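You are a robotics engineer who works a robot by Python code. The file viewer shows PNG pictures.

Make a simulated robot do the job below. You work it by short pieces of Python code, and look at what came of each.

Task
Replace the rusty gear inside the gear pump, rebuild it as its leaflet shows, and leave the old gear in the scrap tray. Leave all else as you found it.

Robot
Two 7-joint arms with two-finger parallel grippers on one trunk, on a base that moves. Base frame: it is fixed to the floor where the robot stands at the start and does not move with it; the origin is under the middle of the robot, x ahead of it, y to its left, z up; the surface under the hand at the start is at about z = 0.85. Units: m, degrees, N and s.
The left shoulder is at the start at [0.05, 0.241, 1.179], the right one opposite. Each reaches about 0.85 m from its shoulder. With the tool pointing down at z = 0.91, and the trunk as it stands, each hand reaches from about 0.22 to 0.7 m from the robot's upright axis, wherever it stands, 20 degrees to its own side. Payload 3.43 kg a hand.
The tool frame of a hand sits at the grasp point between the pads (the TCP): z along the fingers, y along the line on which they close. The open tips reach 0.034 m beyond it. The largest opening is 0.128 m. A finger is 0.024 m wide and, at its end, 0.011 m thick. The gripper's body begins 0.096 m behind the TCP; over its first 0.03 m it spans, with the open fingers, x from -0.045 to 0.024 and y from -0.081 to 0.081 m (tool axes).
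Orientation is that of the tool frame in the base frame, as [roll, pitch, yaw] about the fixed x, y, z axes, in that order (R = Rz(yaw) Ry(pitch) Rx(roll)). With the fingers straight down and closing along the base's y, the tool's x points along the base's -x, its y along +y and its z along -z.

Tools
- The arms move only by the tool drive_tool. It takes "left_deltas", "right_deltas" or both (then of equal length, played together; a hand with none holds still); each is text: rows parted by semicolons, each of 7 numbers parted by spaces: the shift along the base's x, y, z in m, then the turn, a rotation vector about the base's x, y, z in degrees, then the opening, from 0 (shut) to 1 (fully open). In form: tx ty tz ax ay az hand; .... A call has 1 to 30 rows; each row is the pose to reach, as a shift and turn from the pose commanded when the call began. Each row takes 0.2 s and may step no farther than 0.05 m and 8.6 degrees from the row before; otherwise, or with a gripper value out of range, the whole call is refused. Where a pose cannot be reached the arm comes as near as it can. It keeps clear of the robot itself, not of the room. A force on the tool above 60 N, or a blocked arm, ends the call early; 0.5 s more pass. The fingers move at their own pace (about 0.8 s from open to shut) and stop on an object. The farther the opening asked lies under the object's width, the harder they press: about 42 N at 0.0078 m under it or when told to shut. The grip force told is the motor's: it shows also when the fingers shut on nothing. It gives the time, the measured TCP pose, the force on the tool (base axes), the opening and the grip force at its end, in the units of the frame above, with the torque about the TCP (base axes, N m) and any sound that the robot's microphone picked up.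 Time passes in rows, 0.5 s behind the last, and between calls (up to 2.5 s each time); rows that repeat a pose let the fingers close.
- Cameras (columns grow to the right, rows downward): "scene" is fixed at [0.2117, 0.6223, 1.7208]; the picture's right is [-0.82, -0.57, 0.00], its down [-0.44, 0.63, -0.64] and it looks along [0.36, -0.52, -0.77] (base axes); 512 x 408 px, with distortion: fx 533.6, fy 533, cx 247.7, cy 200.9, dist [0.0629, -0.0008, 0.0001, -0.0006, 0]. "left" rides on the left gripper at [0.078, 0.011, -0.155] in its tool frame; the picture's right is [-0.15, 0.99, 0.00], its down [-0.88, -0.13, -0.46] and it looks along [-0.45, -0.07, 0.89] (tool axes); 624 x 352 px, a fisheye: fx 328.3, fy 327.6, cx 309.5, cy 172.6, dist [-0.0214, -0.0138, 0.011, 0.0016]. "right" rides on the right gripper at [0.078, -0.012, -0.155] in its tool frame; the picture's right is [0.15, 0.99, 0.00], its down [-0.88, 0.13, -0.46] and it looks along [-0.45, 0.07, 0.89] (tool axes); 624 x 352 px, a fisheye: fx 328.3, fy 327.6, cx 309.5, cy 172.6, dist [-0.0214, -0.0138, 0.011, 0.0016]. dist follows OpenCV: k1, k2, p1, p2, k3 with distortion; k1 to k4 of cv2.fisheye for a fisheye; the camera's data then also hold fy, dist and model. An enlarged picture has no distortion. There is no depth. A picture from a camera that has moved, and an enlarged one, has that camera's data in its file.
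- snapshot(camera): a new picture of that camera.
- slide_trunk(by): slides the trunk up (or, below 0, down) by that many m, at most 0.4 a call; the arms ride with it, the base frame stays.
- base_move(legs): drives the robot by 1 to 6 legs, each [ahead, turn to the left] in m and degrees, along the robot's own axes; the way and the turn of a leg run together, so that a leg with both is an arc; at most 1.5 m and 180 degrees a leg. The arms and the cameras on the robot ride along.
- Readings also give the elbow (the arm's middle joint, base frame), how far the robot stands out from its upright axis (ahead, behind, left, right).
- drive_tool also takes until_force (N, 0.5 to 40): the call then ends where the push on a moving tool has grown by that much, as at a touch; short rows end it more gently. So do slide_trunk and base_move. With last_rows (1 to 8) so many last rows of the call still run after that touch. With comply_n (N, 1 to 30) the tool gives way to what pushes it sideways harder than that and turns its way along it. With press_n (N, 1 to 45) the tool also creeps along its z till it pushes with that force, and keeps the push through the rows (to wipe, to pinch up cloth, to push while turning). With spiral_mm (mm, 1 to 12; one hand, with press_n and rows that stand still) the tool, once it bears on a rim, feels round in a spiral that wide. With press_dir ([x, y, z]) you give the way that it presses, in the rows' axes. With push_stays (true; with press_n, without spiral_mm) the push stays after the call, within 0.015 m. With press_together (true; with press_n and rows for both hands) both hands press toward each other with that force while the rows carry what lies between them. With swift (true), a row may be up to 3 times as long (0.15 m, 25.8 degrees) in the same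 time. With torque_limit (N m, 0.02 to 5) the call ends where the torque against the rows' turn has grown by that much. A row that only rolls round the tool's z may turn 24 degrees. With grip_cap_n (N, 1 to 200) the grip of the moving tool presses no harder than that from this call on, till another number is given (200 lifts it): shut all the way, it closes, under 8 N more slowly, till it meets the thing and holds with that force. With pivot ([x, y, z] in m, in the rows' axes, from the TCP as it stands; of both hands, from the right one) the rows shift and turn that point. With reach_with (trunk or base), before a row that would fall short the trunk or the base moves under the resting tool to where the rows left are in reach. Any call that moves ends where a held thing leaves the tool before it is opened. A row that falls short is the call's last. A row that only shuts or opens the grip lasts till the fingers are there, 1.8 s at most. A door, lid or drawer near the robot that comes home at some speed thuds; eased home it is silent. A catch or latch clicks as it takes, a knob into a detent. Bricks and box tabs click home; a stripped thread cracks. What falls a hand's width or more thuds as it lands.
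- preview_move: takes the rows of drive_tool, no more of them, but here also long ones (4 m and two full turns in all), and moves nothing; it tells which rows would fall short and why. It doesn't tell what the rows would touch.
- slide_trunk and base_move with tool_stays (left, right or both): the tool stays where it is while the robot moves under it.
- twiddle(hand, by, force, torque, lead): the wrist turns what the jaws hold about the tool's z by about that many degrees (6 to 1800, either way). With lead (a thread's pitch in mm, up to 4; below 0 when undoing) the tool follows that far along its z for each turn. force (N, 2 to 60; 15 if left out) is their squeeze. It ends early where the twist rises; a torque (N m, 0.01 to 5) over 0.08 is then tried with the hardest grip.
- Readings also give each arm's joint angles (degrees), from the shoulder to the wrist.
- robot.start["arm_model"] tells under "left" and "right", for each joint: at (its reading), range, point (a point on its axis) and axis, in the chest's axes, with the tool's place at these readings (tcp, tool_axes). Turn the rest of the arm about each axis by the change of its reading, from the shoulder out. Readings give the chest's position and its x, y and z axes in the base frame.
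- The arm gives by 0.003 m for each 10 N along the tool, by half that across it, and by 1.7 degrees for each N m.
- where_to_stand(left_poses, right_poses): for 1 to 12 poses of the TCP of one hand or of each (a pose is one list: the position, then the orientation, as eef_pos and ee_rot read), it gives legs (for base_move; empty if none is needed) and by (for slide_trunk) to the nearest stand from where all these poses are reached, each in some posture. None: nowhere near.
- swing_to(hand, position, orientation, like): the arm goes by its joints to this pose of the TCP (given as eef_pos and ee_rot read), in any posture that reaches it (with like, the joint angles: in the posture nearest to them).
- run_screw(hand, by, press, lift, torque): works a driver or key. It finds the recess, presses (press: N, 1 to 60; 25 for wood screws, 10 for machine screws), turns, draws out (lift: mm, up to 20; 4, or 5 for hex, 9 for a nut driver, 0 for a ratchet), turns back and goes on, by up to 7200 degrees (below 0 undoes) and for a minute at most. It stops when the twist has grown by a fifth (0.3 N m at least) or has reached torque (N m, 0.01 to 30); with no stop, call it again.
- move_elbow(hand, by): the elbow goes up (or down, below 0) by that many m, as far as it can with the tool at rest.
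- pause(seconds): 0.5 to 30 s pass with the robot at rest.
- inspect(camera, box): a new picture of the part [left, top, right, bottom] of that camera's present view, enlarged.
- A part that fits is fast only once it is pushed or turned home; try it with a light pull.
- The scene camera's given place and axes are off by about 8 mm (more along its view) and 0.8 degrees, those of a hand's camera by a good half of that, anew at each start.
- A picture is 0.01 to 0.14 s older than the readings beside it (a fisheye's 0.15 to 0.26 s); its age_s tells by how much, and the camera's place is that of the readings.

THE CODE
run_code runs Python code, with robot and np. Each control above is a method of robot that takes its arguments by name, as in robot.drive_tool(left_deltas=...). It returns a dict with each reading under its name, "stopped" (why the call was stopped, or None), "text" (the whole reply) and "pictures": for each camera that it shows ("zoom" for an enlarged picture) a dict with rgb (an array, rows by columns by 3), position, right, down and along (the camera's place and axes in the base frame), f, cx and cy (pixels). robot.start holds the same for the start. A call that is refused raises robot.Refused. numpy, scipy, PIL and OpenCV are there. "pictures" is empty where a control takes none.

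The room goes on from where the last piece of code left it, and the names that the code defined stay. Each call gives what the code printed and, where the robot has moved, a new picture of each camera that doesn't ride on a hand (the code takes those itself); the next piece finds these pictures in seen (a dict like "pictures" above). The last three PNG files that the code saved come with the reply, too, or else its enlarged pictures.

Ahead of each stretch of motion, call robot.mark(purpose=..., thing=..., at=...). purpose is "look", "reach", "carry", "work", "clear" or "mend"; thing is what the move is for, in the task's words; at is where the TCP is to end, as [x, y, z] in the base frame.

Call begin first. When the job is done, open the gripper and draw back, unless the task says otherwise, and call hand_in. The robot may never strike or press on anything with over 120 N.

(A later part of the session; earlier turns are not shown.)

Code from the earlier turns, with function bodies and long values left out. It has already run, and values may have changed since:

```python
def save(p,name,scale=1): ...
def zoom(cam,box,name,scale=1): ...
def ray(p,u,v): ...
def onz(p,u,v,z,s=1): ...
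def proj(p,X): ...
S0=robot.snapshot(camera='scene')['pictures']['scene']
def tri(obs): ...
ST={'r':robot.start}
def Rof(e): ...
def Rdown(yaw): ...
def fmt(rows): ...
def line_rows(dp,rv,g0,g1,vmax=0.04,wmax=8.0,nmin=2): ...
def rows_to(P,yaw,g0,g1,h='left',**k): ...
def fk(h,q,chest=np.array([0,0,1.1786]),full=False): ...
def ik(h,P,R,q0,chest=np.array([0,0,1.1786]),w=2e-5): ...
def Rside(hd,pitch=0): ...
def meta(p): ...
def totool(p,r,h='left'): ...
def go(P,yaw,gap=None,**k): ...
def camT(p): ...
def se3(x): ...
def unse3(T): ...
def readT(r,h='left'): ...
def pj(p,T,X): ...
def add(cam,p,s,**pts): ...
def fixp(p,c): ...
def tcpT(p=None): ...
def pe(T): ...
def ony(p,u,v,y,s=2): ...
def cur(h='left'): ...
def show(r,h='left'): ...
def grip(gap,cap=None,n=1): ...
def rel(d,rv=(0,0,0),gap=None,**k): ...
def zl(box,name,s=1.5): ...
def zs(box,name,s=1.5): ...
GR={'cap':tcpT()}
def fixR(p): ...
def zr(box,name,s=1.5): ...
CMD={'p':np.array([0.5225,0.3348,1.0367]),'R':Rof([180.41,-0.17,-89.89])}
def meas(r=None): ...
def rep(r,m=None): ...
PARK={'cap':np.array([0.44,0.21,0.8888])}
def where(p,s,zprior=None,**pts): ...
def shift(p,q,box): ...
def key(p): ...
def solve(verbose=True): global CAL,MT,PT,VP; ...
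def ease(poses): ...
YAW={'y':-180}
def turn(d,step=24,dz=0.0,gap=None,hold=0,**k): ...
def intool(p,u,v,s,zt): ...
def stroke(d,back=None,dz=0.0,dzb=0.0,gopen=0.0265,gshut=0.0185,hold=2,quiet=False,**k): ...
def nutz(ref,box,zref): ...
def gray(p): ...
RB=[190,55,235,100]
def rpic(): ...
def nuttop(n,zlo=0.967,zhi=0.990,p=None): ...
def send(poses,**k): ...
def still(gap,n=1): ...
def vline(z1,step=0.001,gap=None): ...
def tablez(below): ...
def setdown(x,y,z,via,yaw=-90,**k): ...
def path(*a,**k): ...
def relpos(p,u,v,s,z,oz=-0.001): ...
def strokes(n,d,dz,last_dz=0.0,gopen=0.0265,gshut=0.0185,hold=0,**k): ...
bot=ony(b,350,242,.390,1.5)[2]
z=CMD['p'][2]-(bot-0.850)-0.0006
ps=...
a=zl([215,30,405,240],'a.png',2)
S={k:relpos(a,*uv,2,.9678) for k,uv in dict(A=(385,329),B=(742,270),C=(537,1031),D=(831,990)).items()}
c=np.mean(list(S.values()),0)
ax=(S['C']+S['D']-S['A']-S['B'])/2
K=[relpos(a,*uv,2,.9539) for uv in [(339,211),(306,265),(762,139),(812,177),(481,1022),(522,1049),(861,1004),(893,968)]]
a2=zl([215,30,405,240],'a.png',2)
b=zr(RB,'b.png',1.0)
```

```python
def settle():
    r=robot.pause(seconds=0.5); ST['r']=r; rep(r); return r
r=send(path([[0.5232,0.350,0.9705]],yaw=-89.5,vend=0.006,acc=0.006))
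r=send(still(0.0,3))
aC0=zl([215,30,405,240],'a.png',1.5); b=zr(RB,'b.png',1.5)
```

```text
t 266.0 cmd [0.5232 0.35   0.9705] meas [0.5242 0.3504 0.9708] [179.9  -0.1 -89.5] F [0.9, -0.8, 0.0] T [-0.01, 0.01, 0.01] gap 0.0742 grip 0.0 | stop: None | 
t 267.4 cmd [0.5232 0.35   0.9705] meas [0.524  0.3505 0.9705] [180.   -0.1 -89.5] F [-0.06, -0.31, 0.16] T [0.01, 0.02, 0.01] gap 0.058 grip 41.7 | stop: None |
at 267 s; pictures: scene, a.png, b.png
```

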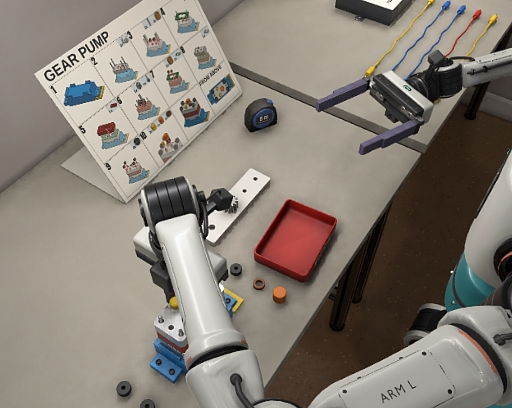

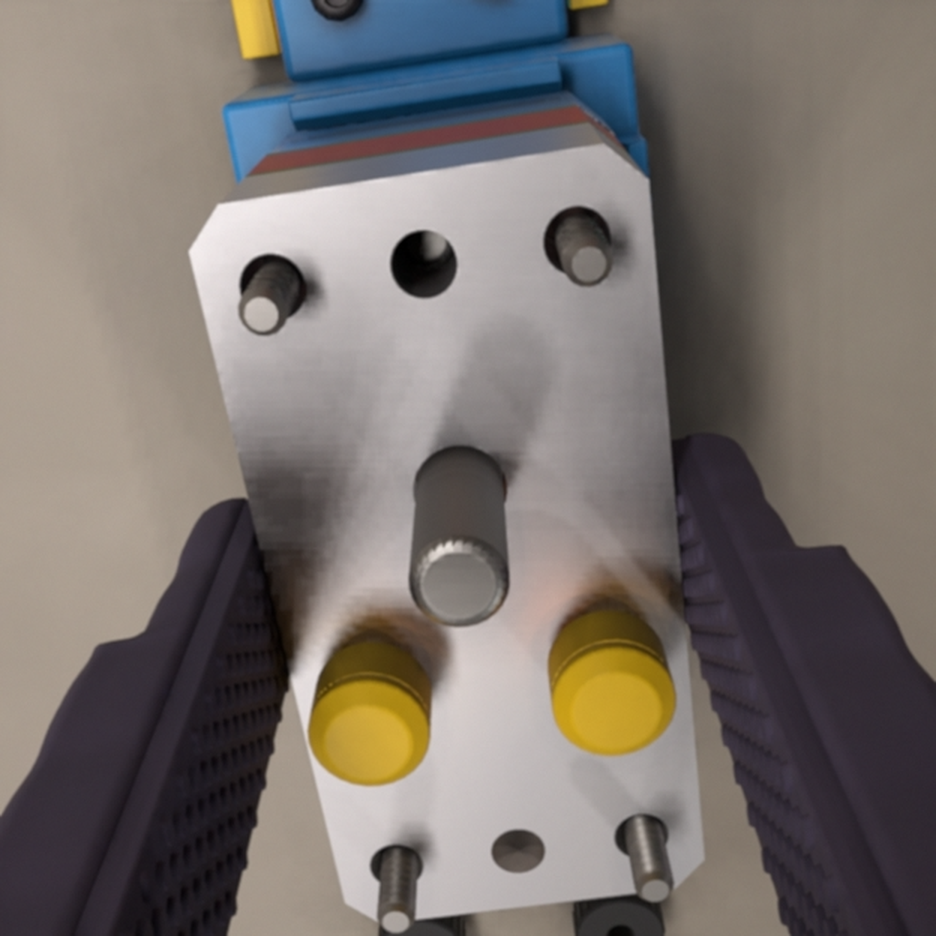

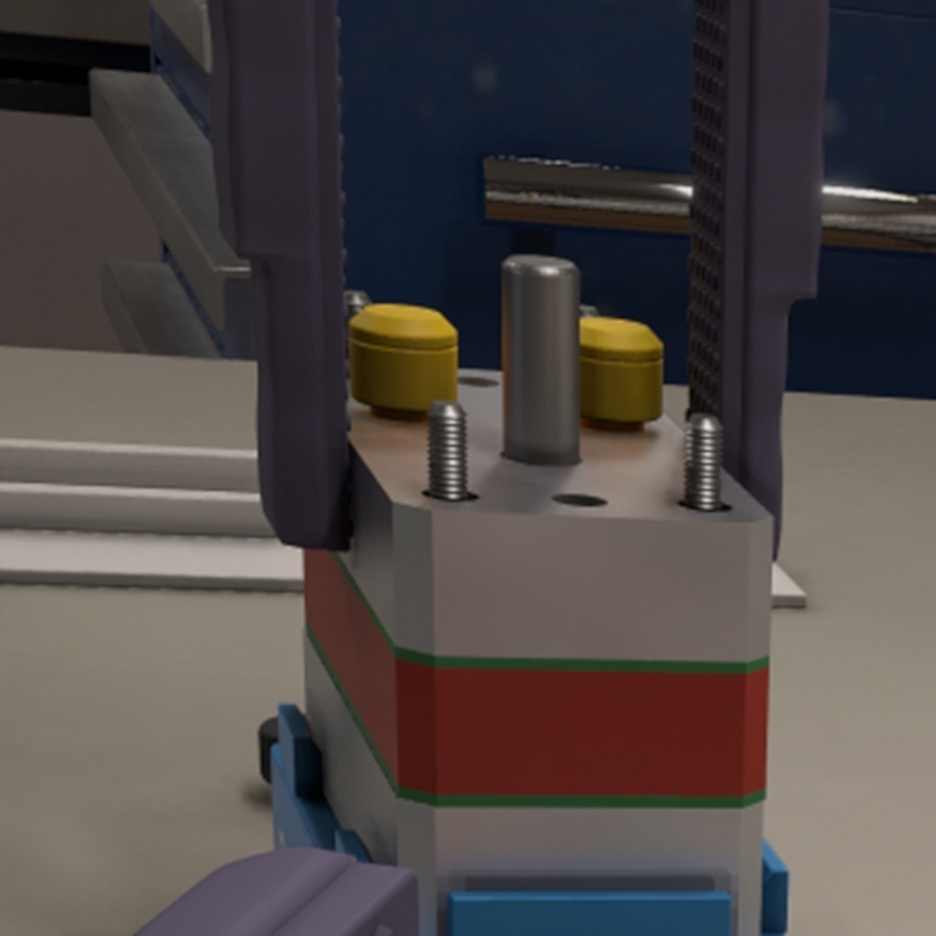

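```python
q,Tt=where(aC0,1.5,A=(259,313),B=(588,264),C=(396,921),D=(655,888),d1=(424,263),d2=(518,851),sh=(459,586))
GR['cover']=(CMD['p'].copy(),YAW['y'])
robot.mark(purpose='carry',thing='pump cover',at=[0.65,0.35,0.889])
ps=path([CMD['p']+[0,0,0.012]],vend=0.001,acc=0.001,vmax=0.003); ps+=[ps[-1]]*2
r=send(ps,until_force=14)
b=zr(RB,'b.png',1.5)
```

```text
tcp [0.5239, 0.3509, 0.9705] [179.82, -0.05, -89.91] pad end [0.5238 0.3509 0.9425] res [ 0.7 -0.1  0.3 -0.4 -2.1  0.3 -1.6  1.   1.4  0.5  0.2 -0.2  0.6 -0.8] off [ 0.0006  0.0009 -0.    ]
t 269.4 cmd [0.5232 0.35   0.9825] meas [0.5235 0.3513 0.9814] [179.9  -0.1 -89.5] F [-0.09, 0.05, -3.68] T [0.06, 0.01, 0.02] gap 0.058 grip 42.1 | stop: None |
at 269 s; pictures: scene, b.png
```

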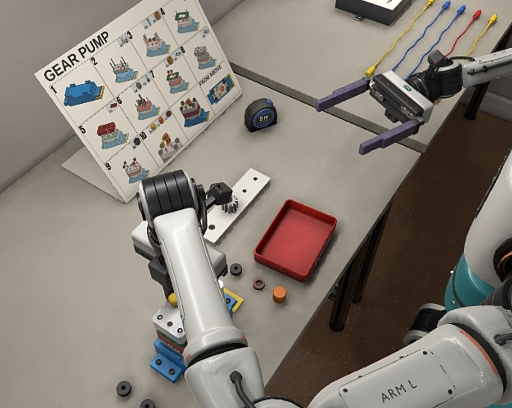

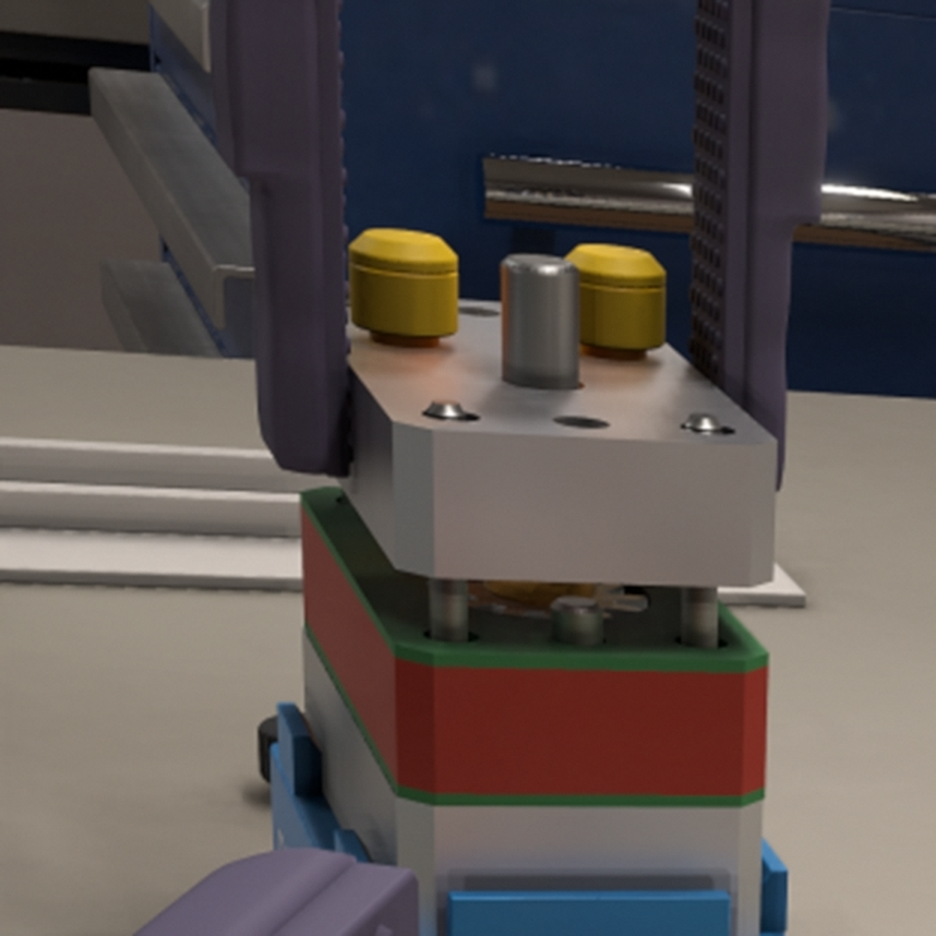

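```python
ps=path([[0.5232,0.350,1.0305]],vend=0.003,acc=0.002,vmax=0.005); ps+=[ps[-1]]*2
r=send(ps,until_force=5)
bC1=zr([190,45,235,90],'b.png',1.5); aC1=zl([215,30,405,240],'a.png',1.5)
```

```text
t 272.4 cmd [0.5232 0.35   1.0305] meas [0.5247 0.3505 1.0296] [180.   -0.1 -89.5] F [-0.11, -0.09, -3.33] T [0.01, -0.02, 0.01] gap 0.058 grip 42.7 | stop: None |
at 272 s; pictures: scene, b.png, a.png
```

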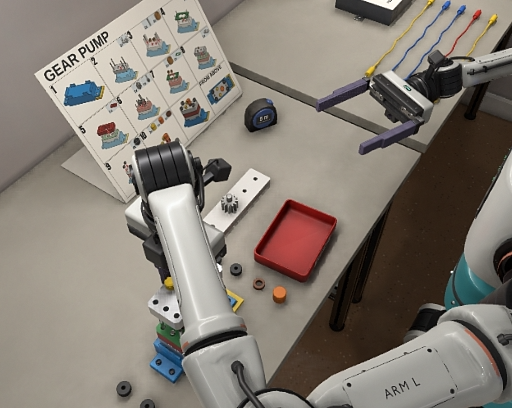

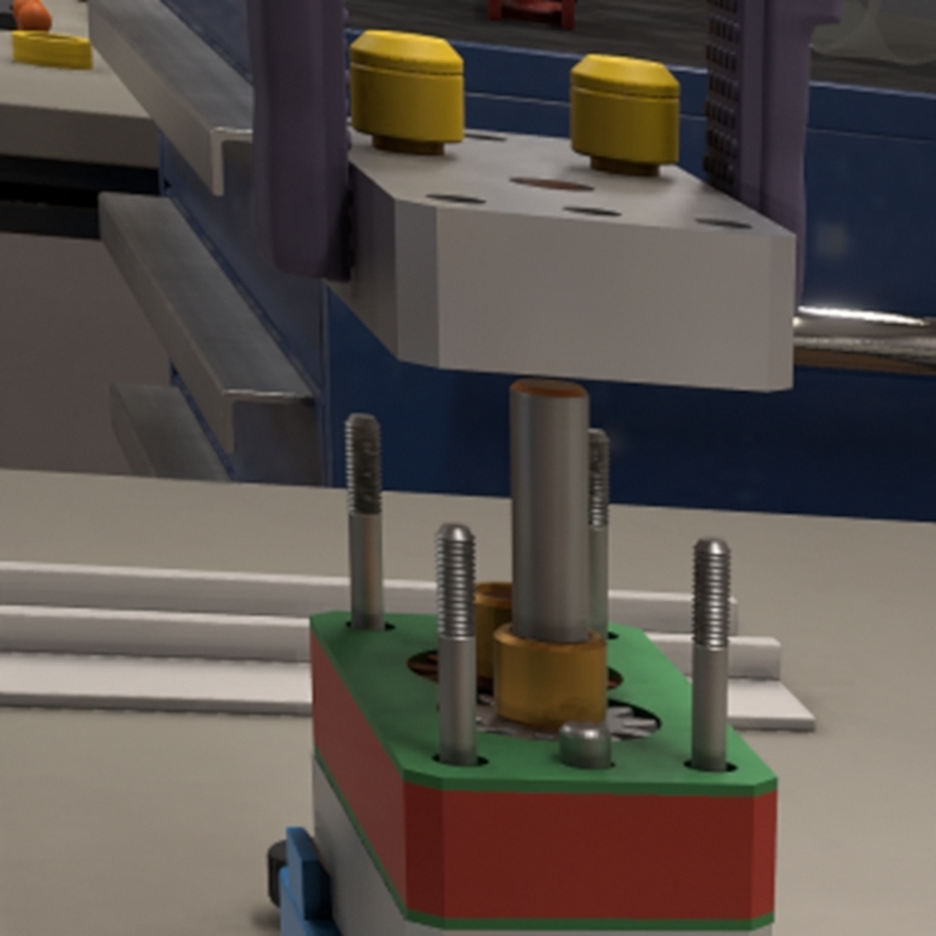

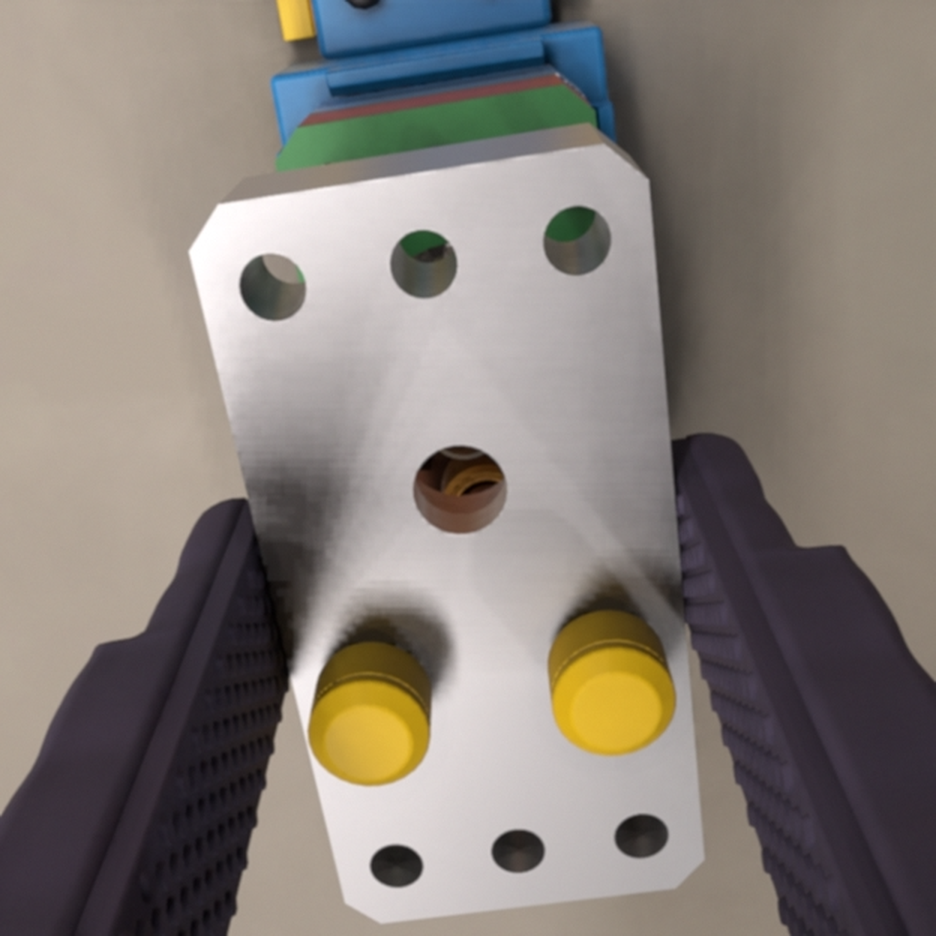

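```python
ps=path([[0.535,0.35,1.037],[0.645,0.35,1.037],[0.645,0.35,0.894]],rad=0.03,vend=0.006,acc=0.01,vmax=0.03)
ps+=[(np.array([0.645,0.35,zz]),YAW['y'],0) for zz in (0.891,0.8895,0.8885,0.8885,0.8885)]
r=send(ps)
sP=zs([148,272,233,357],'a.png',2); b=zr([230,100,300,170],'b.png',1.2)
```

```text
t 275.9 cmd [0.645  0.35   0.8885] meas [0.646  0.35   0.8888] [180.   -0.1 -89.5] F [0.45, -0.11, -1.29] T [-0.03, 0.05, 0.02] gap 0.058 grip 42.4 | stop: None |
at 276 s; pictures: scene, a.png, b.png
```

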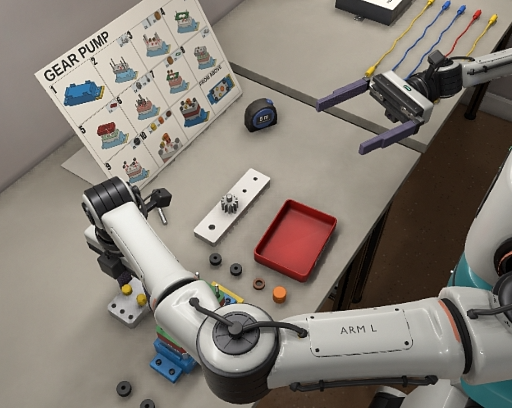

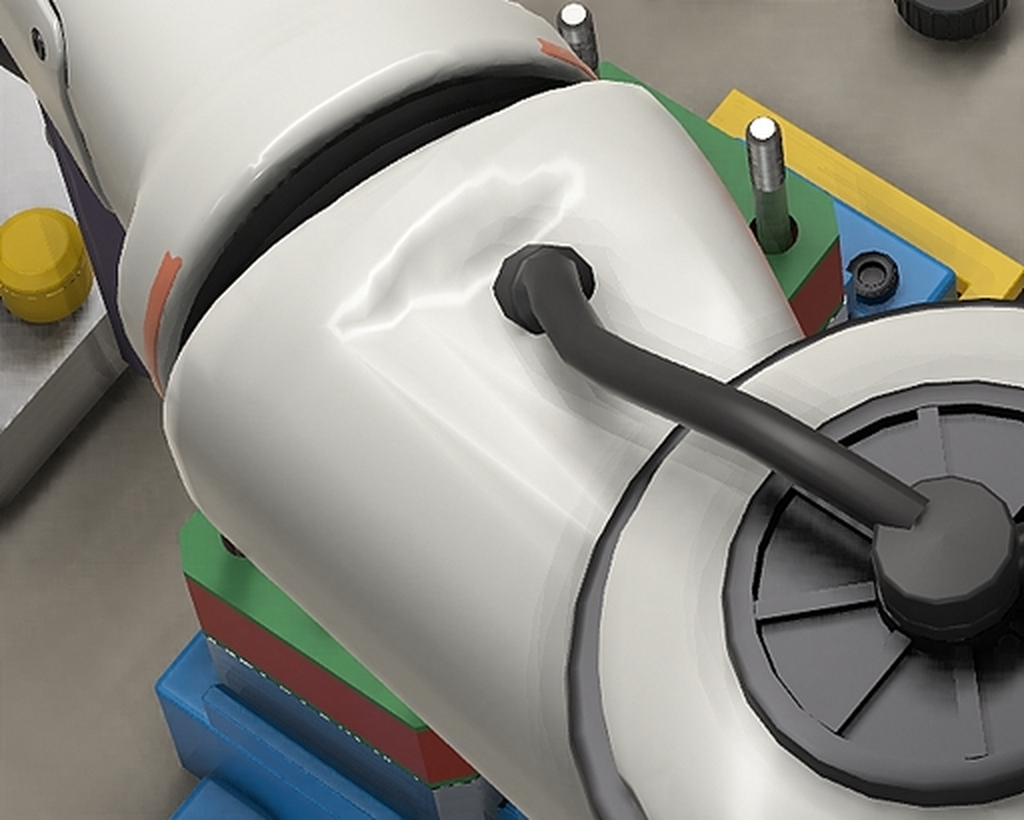

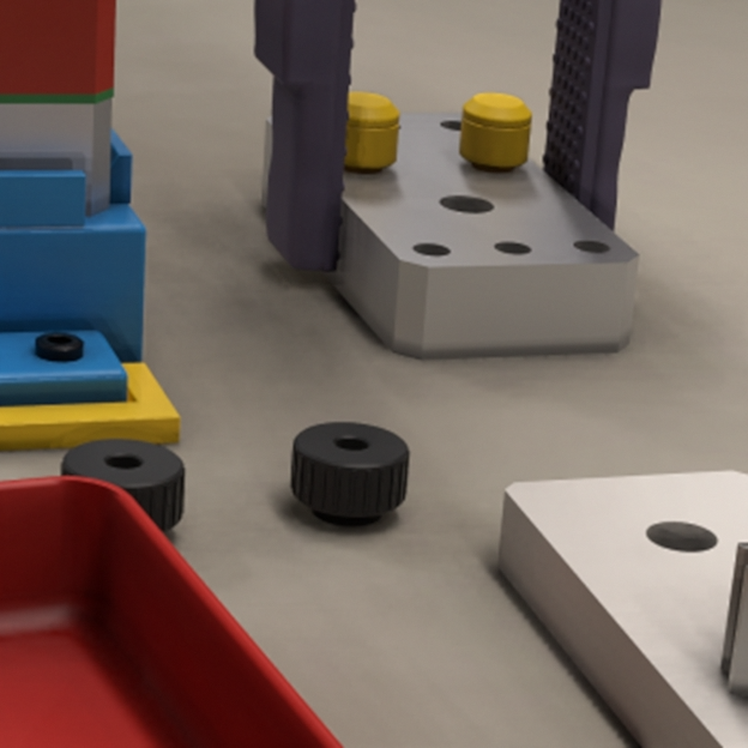

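```python
PARK['cover']=(CMD['p']+[0,0,-0.0003],YAW['y'])
robot.mark(purpose='clear',thing='pump cover',at=[0.645,0.35,0.95])
r=send(still(0.070))
robot.mark(purpose='reach',thing='idler bush',at=[0.5238,0.366,0.9685])
ps=path([[0.645,0.35,0.97],[0.60,0.36,1.03],[0.5232,0.3652,1.03],[0.5232,0.3652,0.995]],gap=0.028,gfrac=(0.25,0.6),rad=0.025)
r=send(ps); settle()
aB=zl([245,50,385,220],'a.png',2); b=zr(RB,'b.png',1.5)
```

```text
t 276.7 cmd [0.645  0.35   0.8885] meas [0.6455 0.3497 0.8876] [180.   -0.1 -89.5] F [-0.05, -0.07, 0.17] T [-0.02, 0.03, -0.01] gap 0.0697 grip 0.1 | stop: None | 
t 279.1 cmd [0.5232 0.3652 0.995 ] meas [0.5237 0.3667 0.9946] [179.9   0.  -89.5] F [-0.3, -0.9, -0.3] T [0.02, -0.03, 0.0] gap 0.028 grip 0.1 | stop: None | 
t 279.6 cmd [0.5232 0.3652 0.995 ] meas [0.5237 0.3666 0.9949] [179.9   0.  -89.5] F [0.2, -0.32, 0.03] T [0.01, 0.0, -0.01] gap 0.028 grip 0.1 | stop: None |
at 280 s; pictures: scene, a.png, b.png
```

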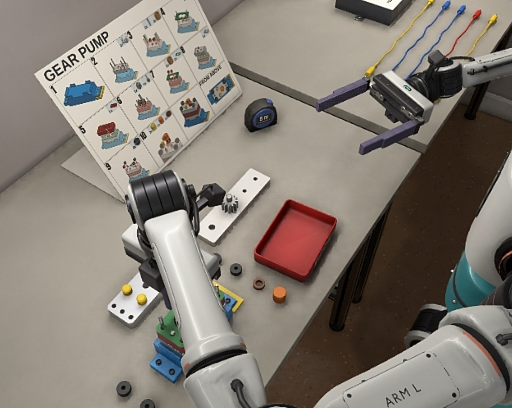

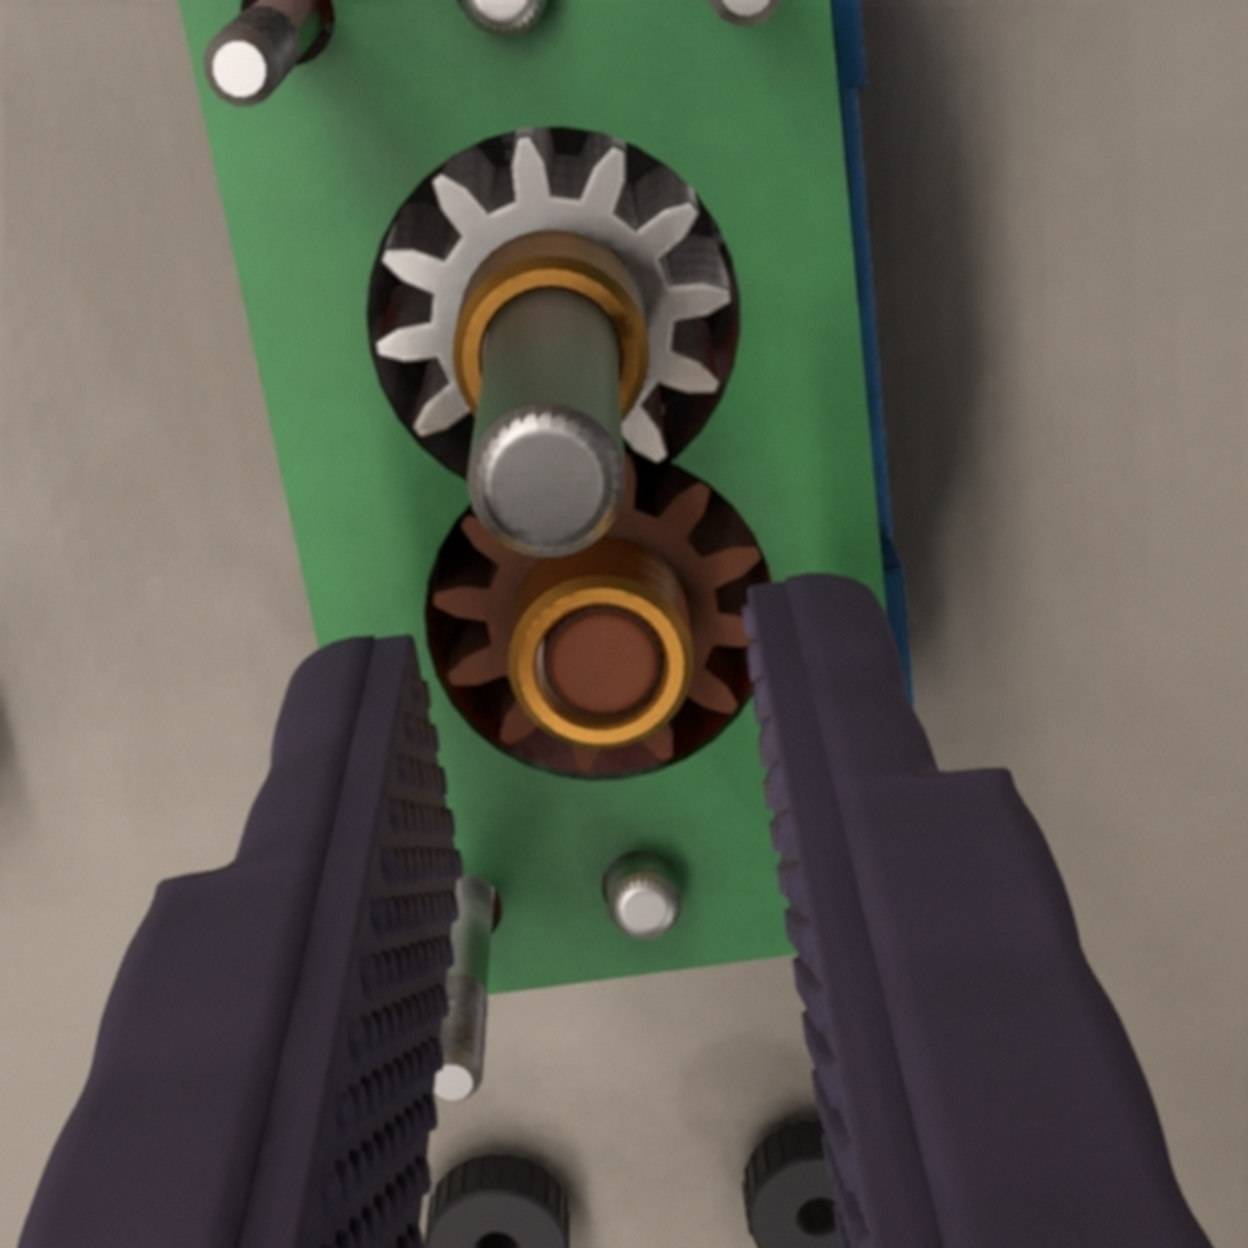

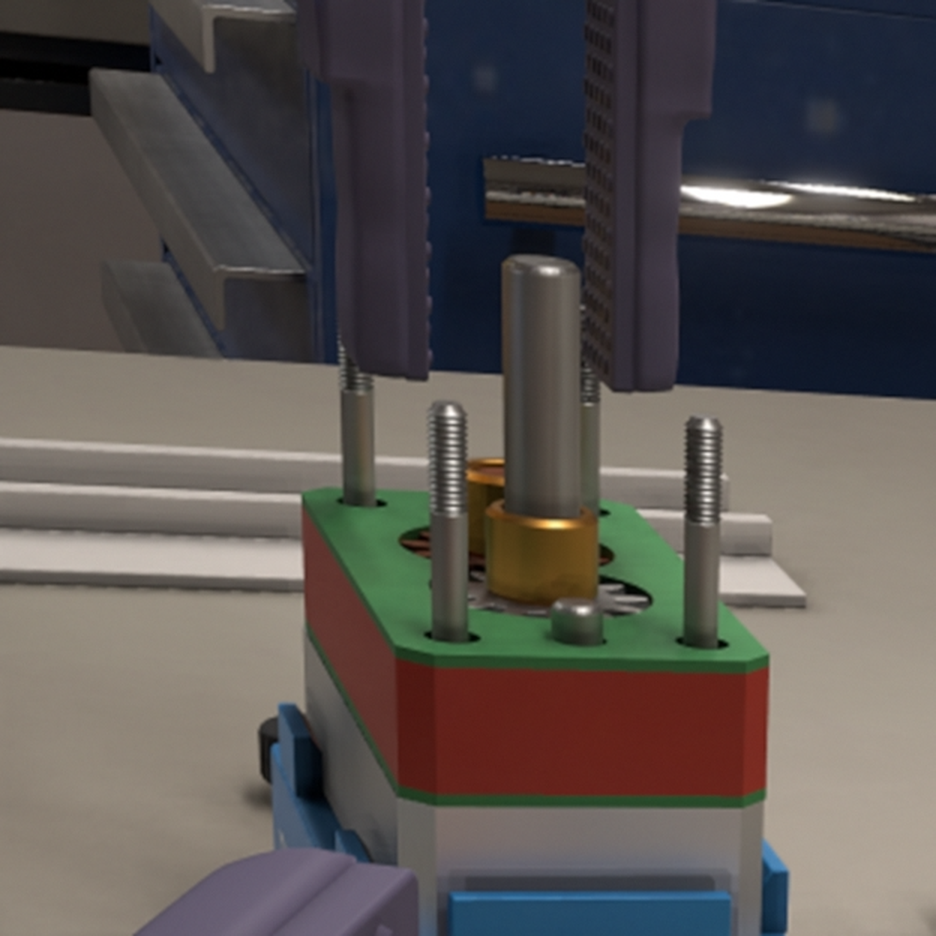

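```python
print('tip',ony(b,640,391,.354,1.5),ony(b,410,379,.354,1.5))
print('bush drive: top front',ony(b,542,522,.3275,1.5),'bottom front',ony(b,542,602,.3275,1.5),'l/r',ony(b,487,560,.336,1.5),ony(b,598,565,.336,1.5))
print('gasket top',ony(b,600,660,.294,1.5),'dowel top',ony(b,577,605,.305,1.5),'tooth',ony(b,647,602,.334,1.5))
q,Tt=where(aB,2,zprior=0.9949,A=(239,68),C=(453,1082),sh=(546,481))
zb=0.9435
print('idler bush',onz(q,602,660,zb,2),onz(q,510,665,zb,2),onz(q,693,655,zb,2),'inner',onz(q,536,665,zb,2),onz(q,667,657,zb,2),'journal',onz(q,602,663,zb-0.0005,2))
dt=[(524,138),(617,148),(696,207),(730,294),(716,386),(661,459),(418,432),(377,347),(384,255),(437,177)]
it=[(707,487),(759,551),(734,708),(667,759),(504,742),(448,678),(433,599),(465,521)]
def circ(P):
    P=np.array(P)[:,:2]; A=np.c_[2*P,np.ones(len(P))]; s=np.linalg.lstsq(A,(P**2).sum(1),rcond=None)[0]; c=s[:2]; R=np.sqrt(s[2]+c@c)
    an=np.arctan2(*(P-c).T[::-1]); ph=np.degrees(np.angle(np.exp(12j*an).mean()))/12
    return c,R,ph,np.round(np.degrees(an),1)
zg=0.9305
print('drive',circ([onz(q,*uv,zg,2) for uv in dt])); print('idler',circ([onz(q,*uv,zg,2) for uv in it]))
print('gasket',circ([onz(q,*uv,.932,2) for uv in [(426,620),(470,510),(500,750),(600,779),(700,745),(770,580),(700,475)]])[:2])
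```

```text
tip [0.5439 0.354  0.9614] [0.5066 0.354  0.9612]
bush drive: top front [0.5229 0.3275 0.9449] bottom front [0.5229 0.3275 0.9319] l/r [0.5156 0.336  0.9364] [0.5336 0.336  0.9363]
gasket top [0.5256 0.294  0.9315] dowel top [0.5241 0.305  0.9372] tooth [0.5413 0.334  0.9309]
tcp [0.5244, 0.3664, 0.9949] [179.82, -0.15, -89.86] pad end [0.5243 0.3663 0.9669] res [ 0.7 -1.2 -2.7 -0.5  1.6  1.7] off [ 0.0011  0.0011 -0.0001]
idler bush [0.5238 0.3663 0.9435] [0.5328 0.3654 0.9435] [0.5149 0.367  0.9435] inner [0.5303 0.3658 0.9435] [0.5175 0.3669 0.9435] journal [0.5239 0.3668 0.943 ]
drive (array([0.5241, 0.336 ]), np.float64(0.017245563695321327), np.float64(0.2454459658354922), array([ -89.7, -119.1, -150.1, -179.6,  150.2,  119.9,   30.6,   -0.2,  -29.8,  -59.7]))
idler (array([0.5237, 0.3666]), np.float64(0.017314588426889484), np.float64(-14.90767426985782), array([-135.7, -164.4,  135.7,  105.4,   45.2,   14.3,  -14.9,  -44.9]))
gasket (array([0.5238, 0.3663]), np.float64(0.01774495964795168))
at 280 s; pictures: none, as the robot has not moved
```

```python
ID=np.array([0.5227,0.3653])
r=send(path([[*ID,0.9688]],vend=0.005,acc=0.005))
r=send(still(0.0135,2))
GR['bush']=CMD['p'].copy()
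robot.mark(purpose='carry',thing='idler bush',at=[0.455,0.49,0.888])
ps=path([[*ID,0.9688+0.022]],vend=0.002,acc=0.002,vmax=0.005); ps+=[ps[-1]]*2
r=send(ps,until_force=4)
a=zl([255,90,375,210],'a.png',1.5); b=zr(RB,'b.png',1.5)
```

```text
t 280.9 cmd [0.5227 0.3653 0.9688] meas [0.5233 0.3645 0.9683] [179.9   0.  -89.5] F [0.5, 0.5, 1.0] T [-0.01, -0.02, -0.01] gap 0.028 grip 0.1 | stop: None | 
t 281.8 cmd [0.5227 0.3653 0.9688] meas [0.5231 0.3646 0.9686] [179.8   0.  -89.5] F [-0.01, 0.38, 0.16] T [-0.01, -0.01, 0.0] gap 0.0174 grip 16.8 | stop: None | 
t 283.8 cmd [0.5227 0.3653 0.9908] meas [0.5239 0.3643 0.9904] [179.8   0.  -89.5] F [-0.1, -0.5, -0.09] T [0.02, 0.0, -0.01] gap 0.0174 grip 16.5 | stop: None |
at 284 s; pictures: scene, a.png, b.png
```

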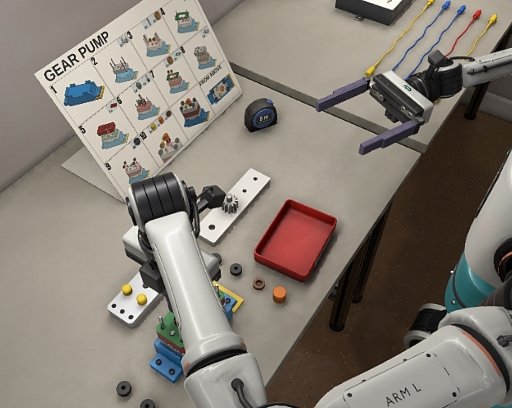

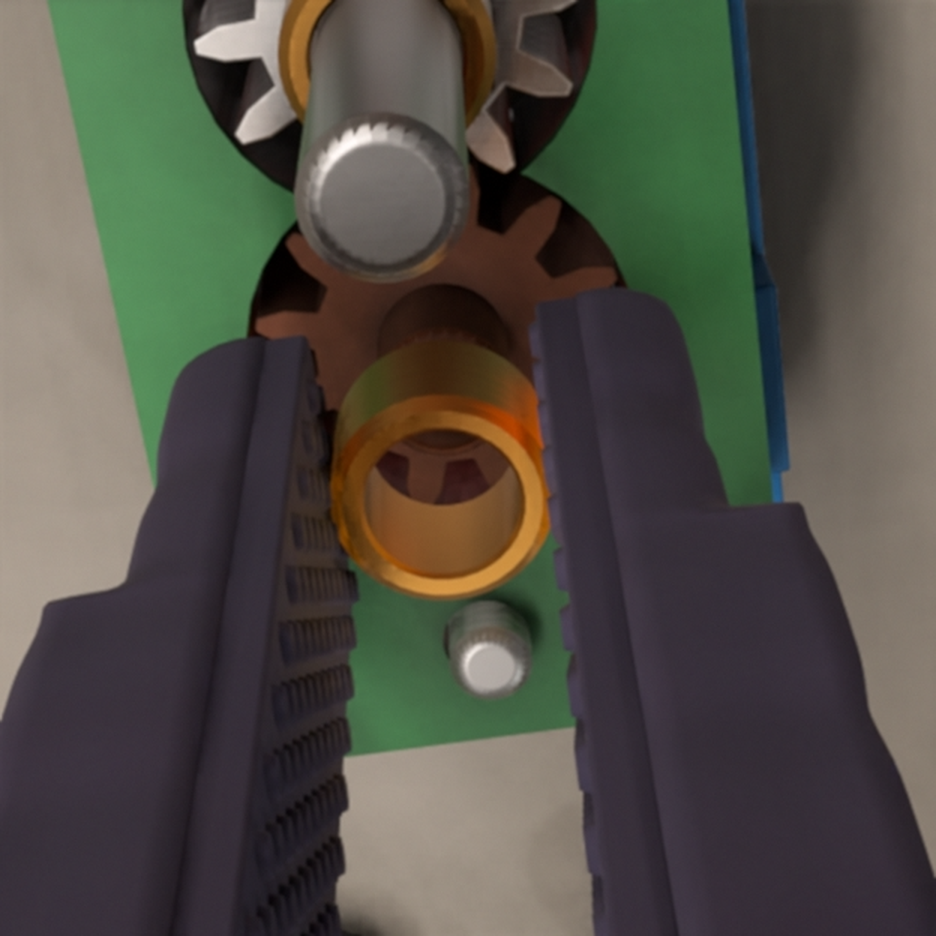

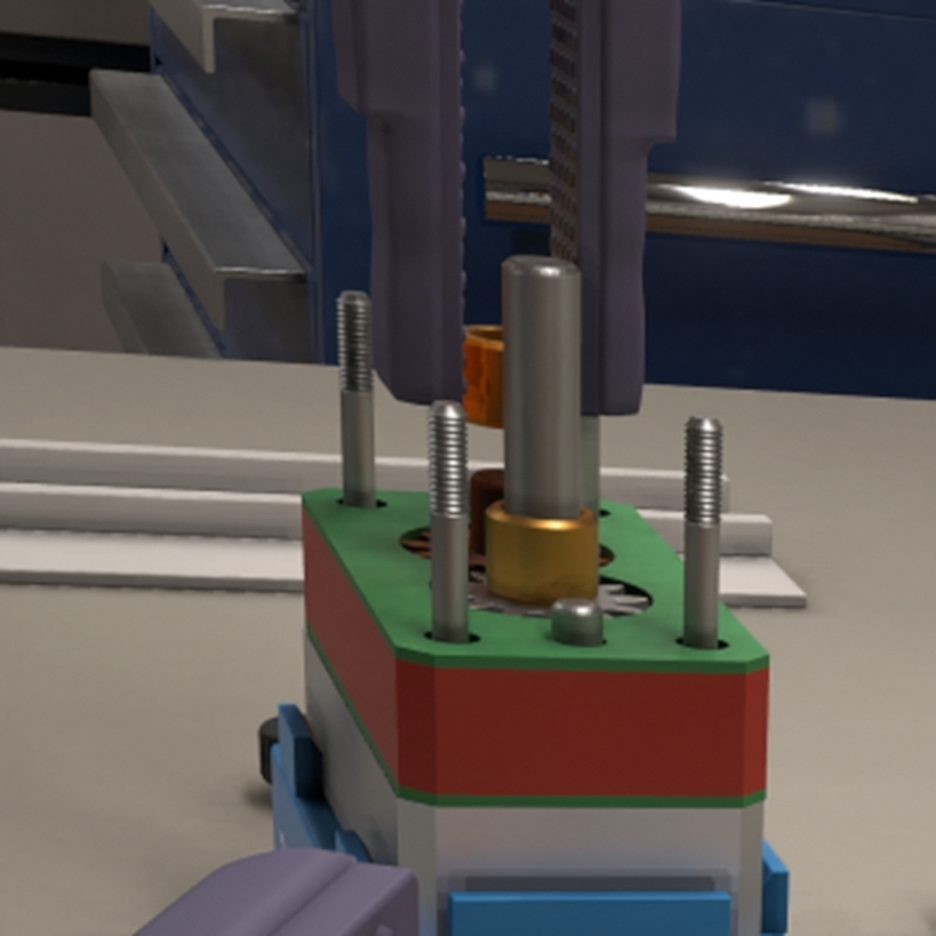

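```python
aBu1=a
bot=ony(b,495,427,.357,1.5)[2]; z=CMD['p'][2]-(bot-0.850)-0.0003; print(bot,z,'journal top',ony(b,492,474,.366,1.5))
r=send(setdown(0.455,0.49,z,[[*ID,1.024],[0.485,0.435,1.024],[0.455,0.49,0.98]],yaw=-89.5))
PARK['bush']=CMD['p'].copy()
c=zl([265,115,365,215],'c.png',1.0)
```

```text
0.9536310892945203 0.8868689107054797 journal top [0.5216 0.366  0.9439]
t 286.7 cmd [0.455  0.49   0.8869] meas [0.4562 0.491  0.8877] [179.9   0.  -89.5] F [0.3, 0.7, 1.8] T [0.01, 0.01, 0.0] gap 0.0174 grip 16.7 | stop: None |
at 287 s; pictures: scene, c.png
```

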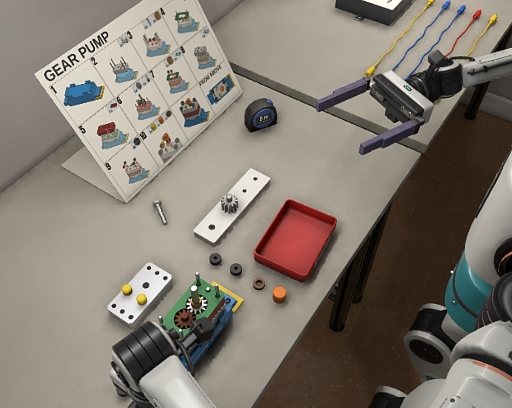

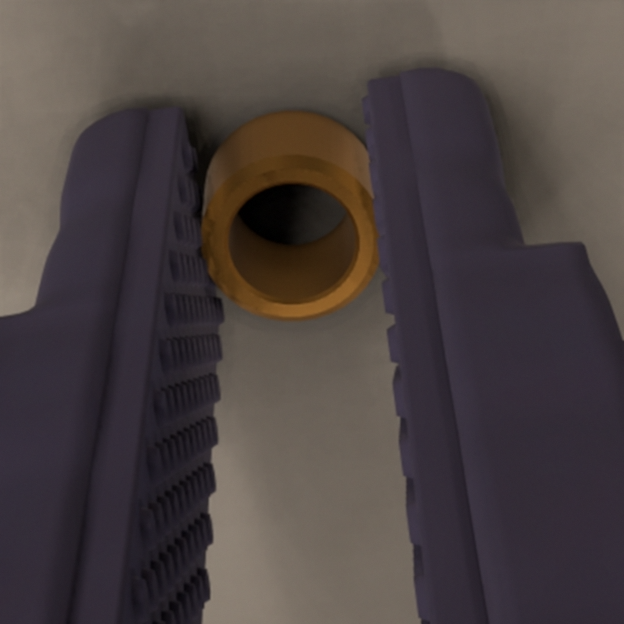

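```python
robot.mark(purpose='clear',thing='idler bush',at=[0.455,0.49,0.93])
r=send(still(0.024))
robot.mark(purpose='reach',thing='rusty gear',at=[0.5238,0.3664,0.9678])
ps=path([[0.455,0.49,0.98],[0.485,0.435,1.02],[*ID,1.02],[*ID,0.975]],gap=0.021,gfrac=(0.2,0.6),rad=0.022)
ps+=[(np.array([*ID,z]),YAW['y'],0.021) for z in(0.970,0.968)]
r=send(ps)
r=send(still(0.0,3))
aG0=zl([255,90,375,210],'a.png',1.5); b=zr(RB,'b.png',1.2)
S0f=fixp(S0,'S'); print([onz(S0f,u,v,0.874) for u,v in [(289,199),(337,219),(305,275),(254,255)]])
```

```text
t 287.5 cmd [0.455  0.49   0.8869] meas [0.4559 0.4905 0.8856] [179.8   0.  -89.5] F [-0.23, 0.07, 1.29] T [-0.02, 0.03, -0.01] gap 0.024 grip 0.0 | stop: None | 
t 290.4 cmd [0.5227 0.3653 0.968 ] meas [0.5236 0.3655 0.9689] [180.2   0.  -89.4] F [-0.4, -0.2, 0.4] T [-0.02, -0.01, 0.01] gap 0.0219 grip 0.1 | stop: None | 
t 291.6 cmd [0.5227 0.3653 0.968 ] meas [0.5236 0.3657 0.9688] [180.2   0.  -89.4] F [0.17, 0.25, -0.17] T [0.02, -0.02, 0.03] gap 0.0108 grip 42.3 | stop: None | 
[array([0.5379, 0.0235, 0.874 ]), array([0.4338, 0.0137, 0.874 ]), array([0.4208, 0.1578, 0.874 ]), array([0.5211, 0.1743, 0.874 ])]
at 292 s; pictures: scene, a.png, b.png
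```

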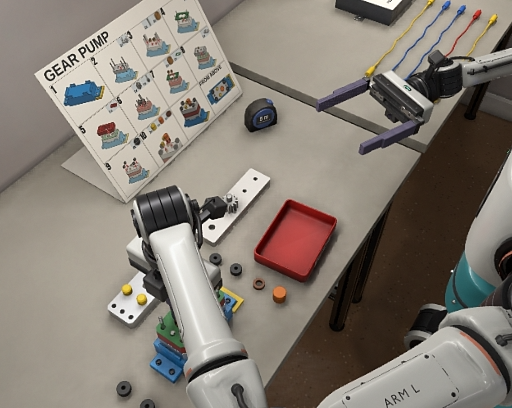

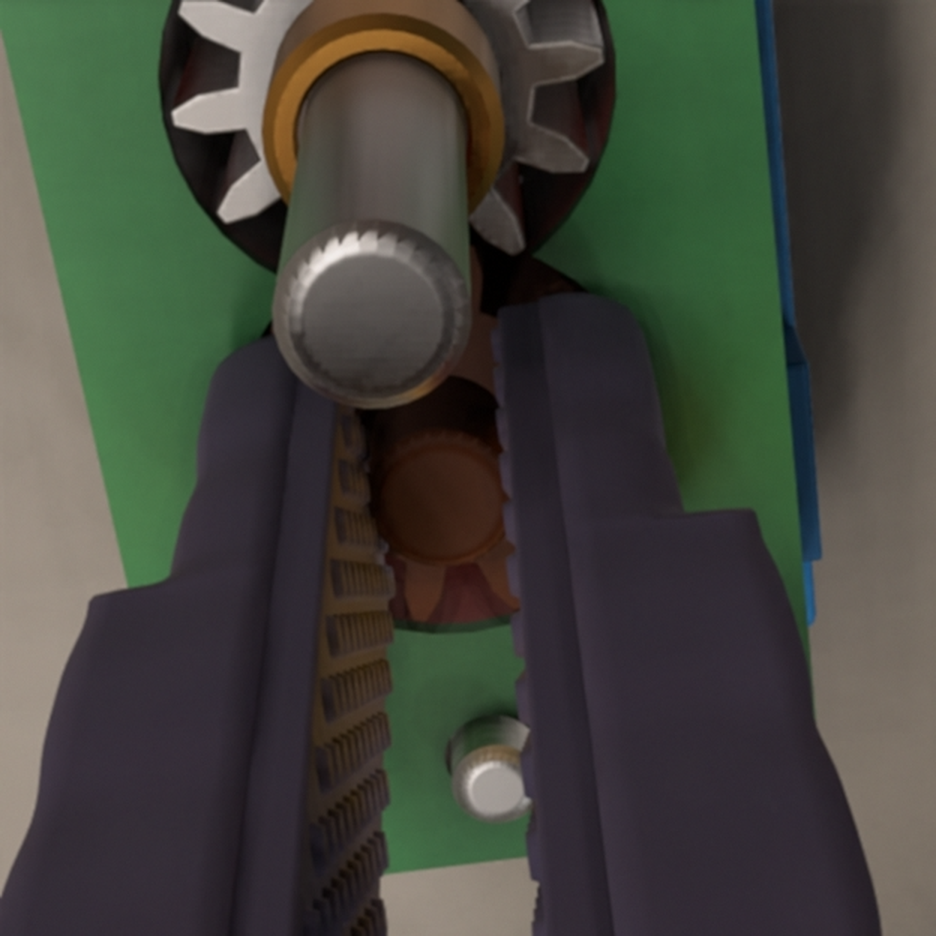

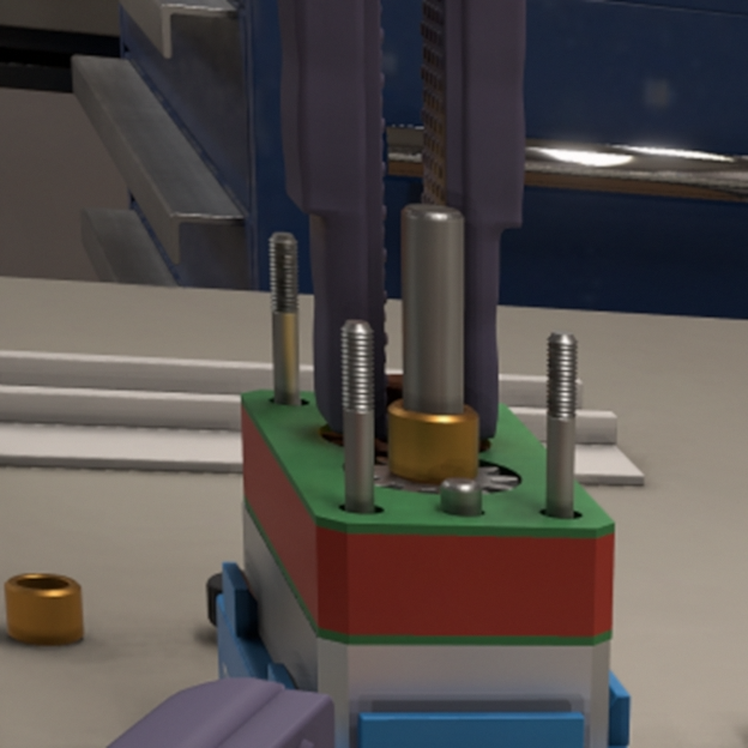

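```python
GR['gear']=CMD['p'].copy()
robot.mark(purpose='carry',thing='rusty gear',at=[0.478,0.13,0.915])
ps=path([[*ID,0.980]],vend=0.001,acc=0.001,vmax=0.003); ps+=[ps[-1]]*2
r=send(ps,until_force=5)
b=zr(RB,'b.png',1.5)
```

```text
t 293.6 cmd [0.5227 0.3653 0.98  ] meas [0.5228 0.3656 0.979 ] [180.2   0.  -89.4] F [-0.06, 0.36, -1.12] T [0.0, 0.0, -0.04] gap 0.0108 grip 42.1 | stop: None |
at 294 s; pictures: scene, b.png
```

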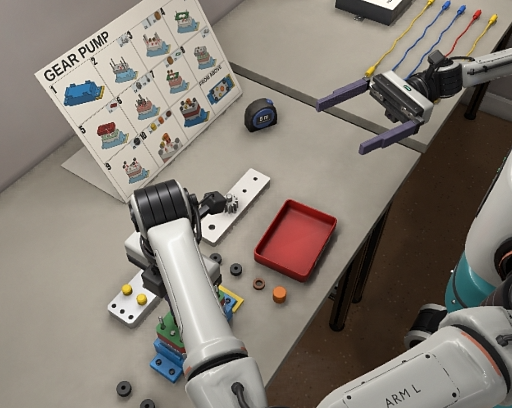

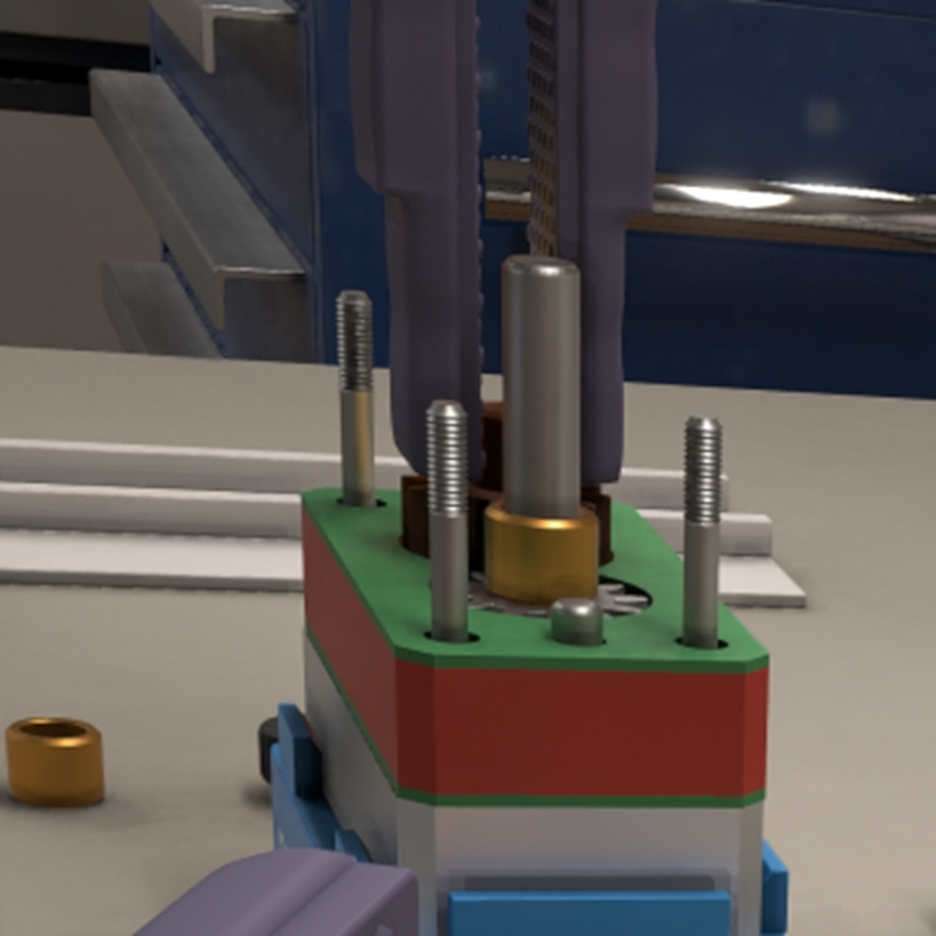

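```python
ps=path([[*ID,1.028]],vend=0.003,acc=0.002,vmax=0.005); ps+=[ps[-1]]*2
r=send(ps,until_force=4)
bG1=zr(RB,'b.png',1.5); aG1=zl([245,50,385,220],'a.png',1.5)
```

```text
t 296.4 cmd [0.5227 0.3653 1.028 ] meas [0.5232 0.3672 1.0276] [180.2   0.  -89.4] F [-0.38, -0.17, -1.07] T [-0.02, 0.02, 0.0] gap 0.0108 grip 42.1 | stop: None |
at 296 s; pictures: scene, b.png, a.png
```

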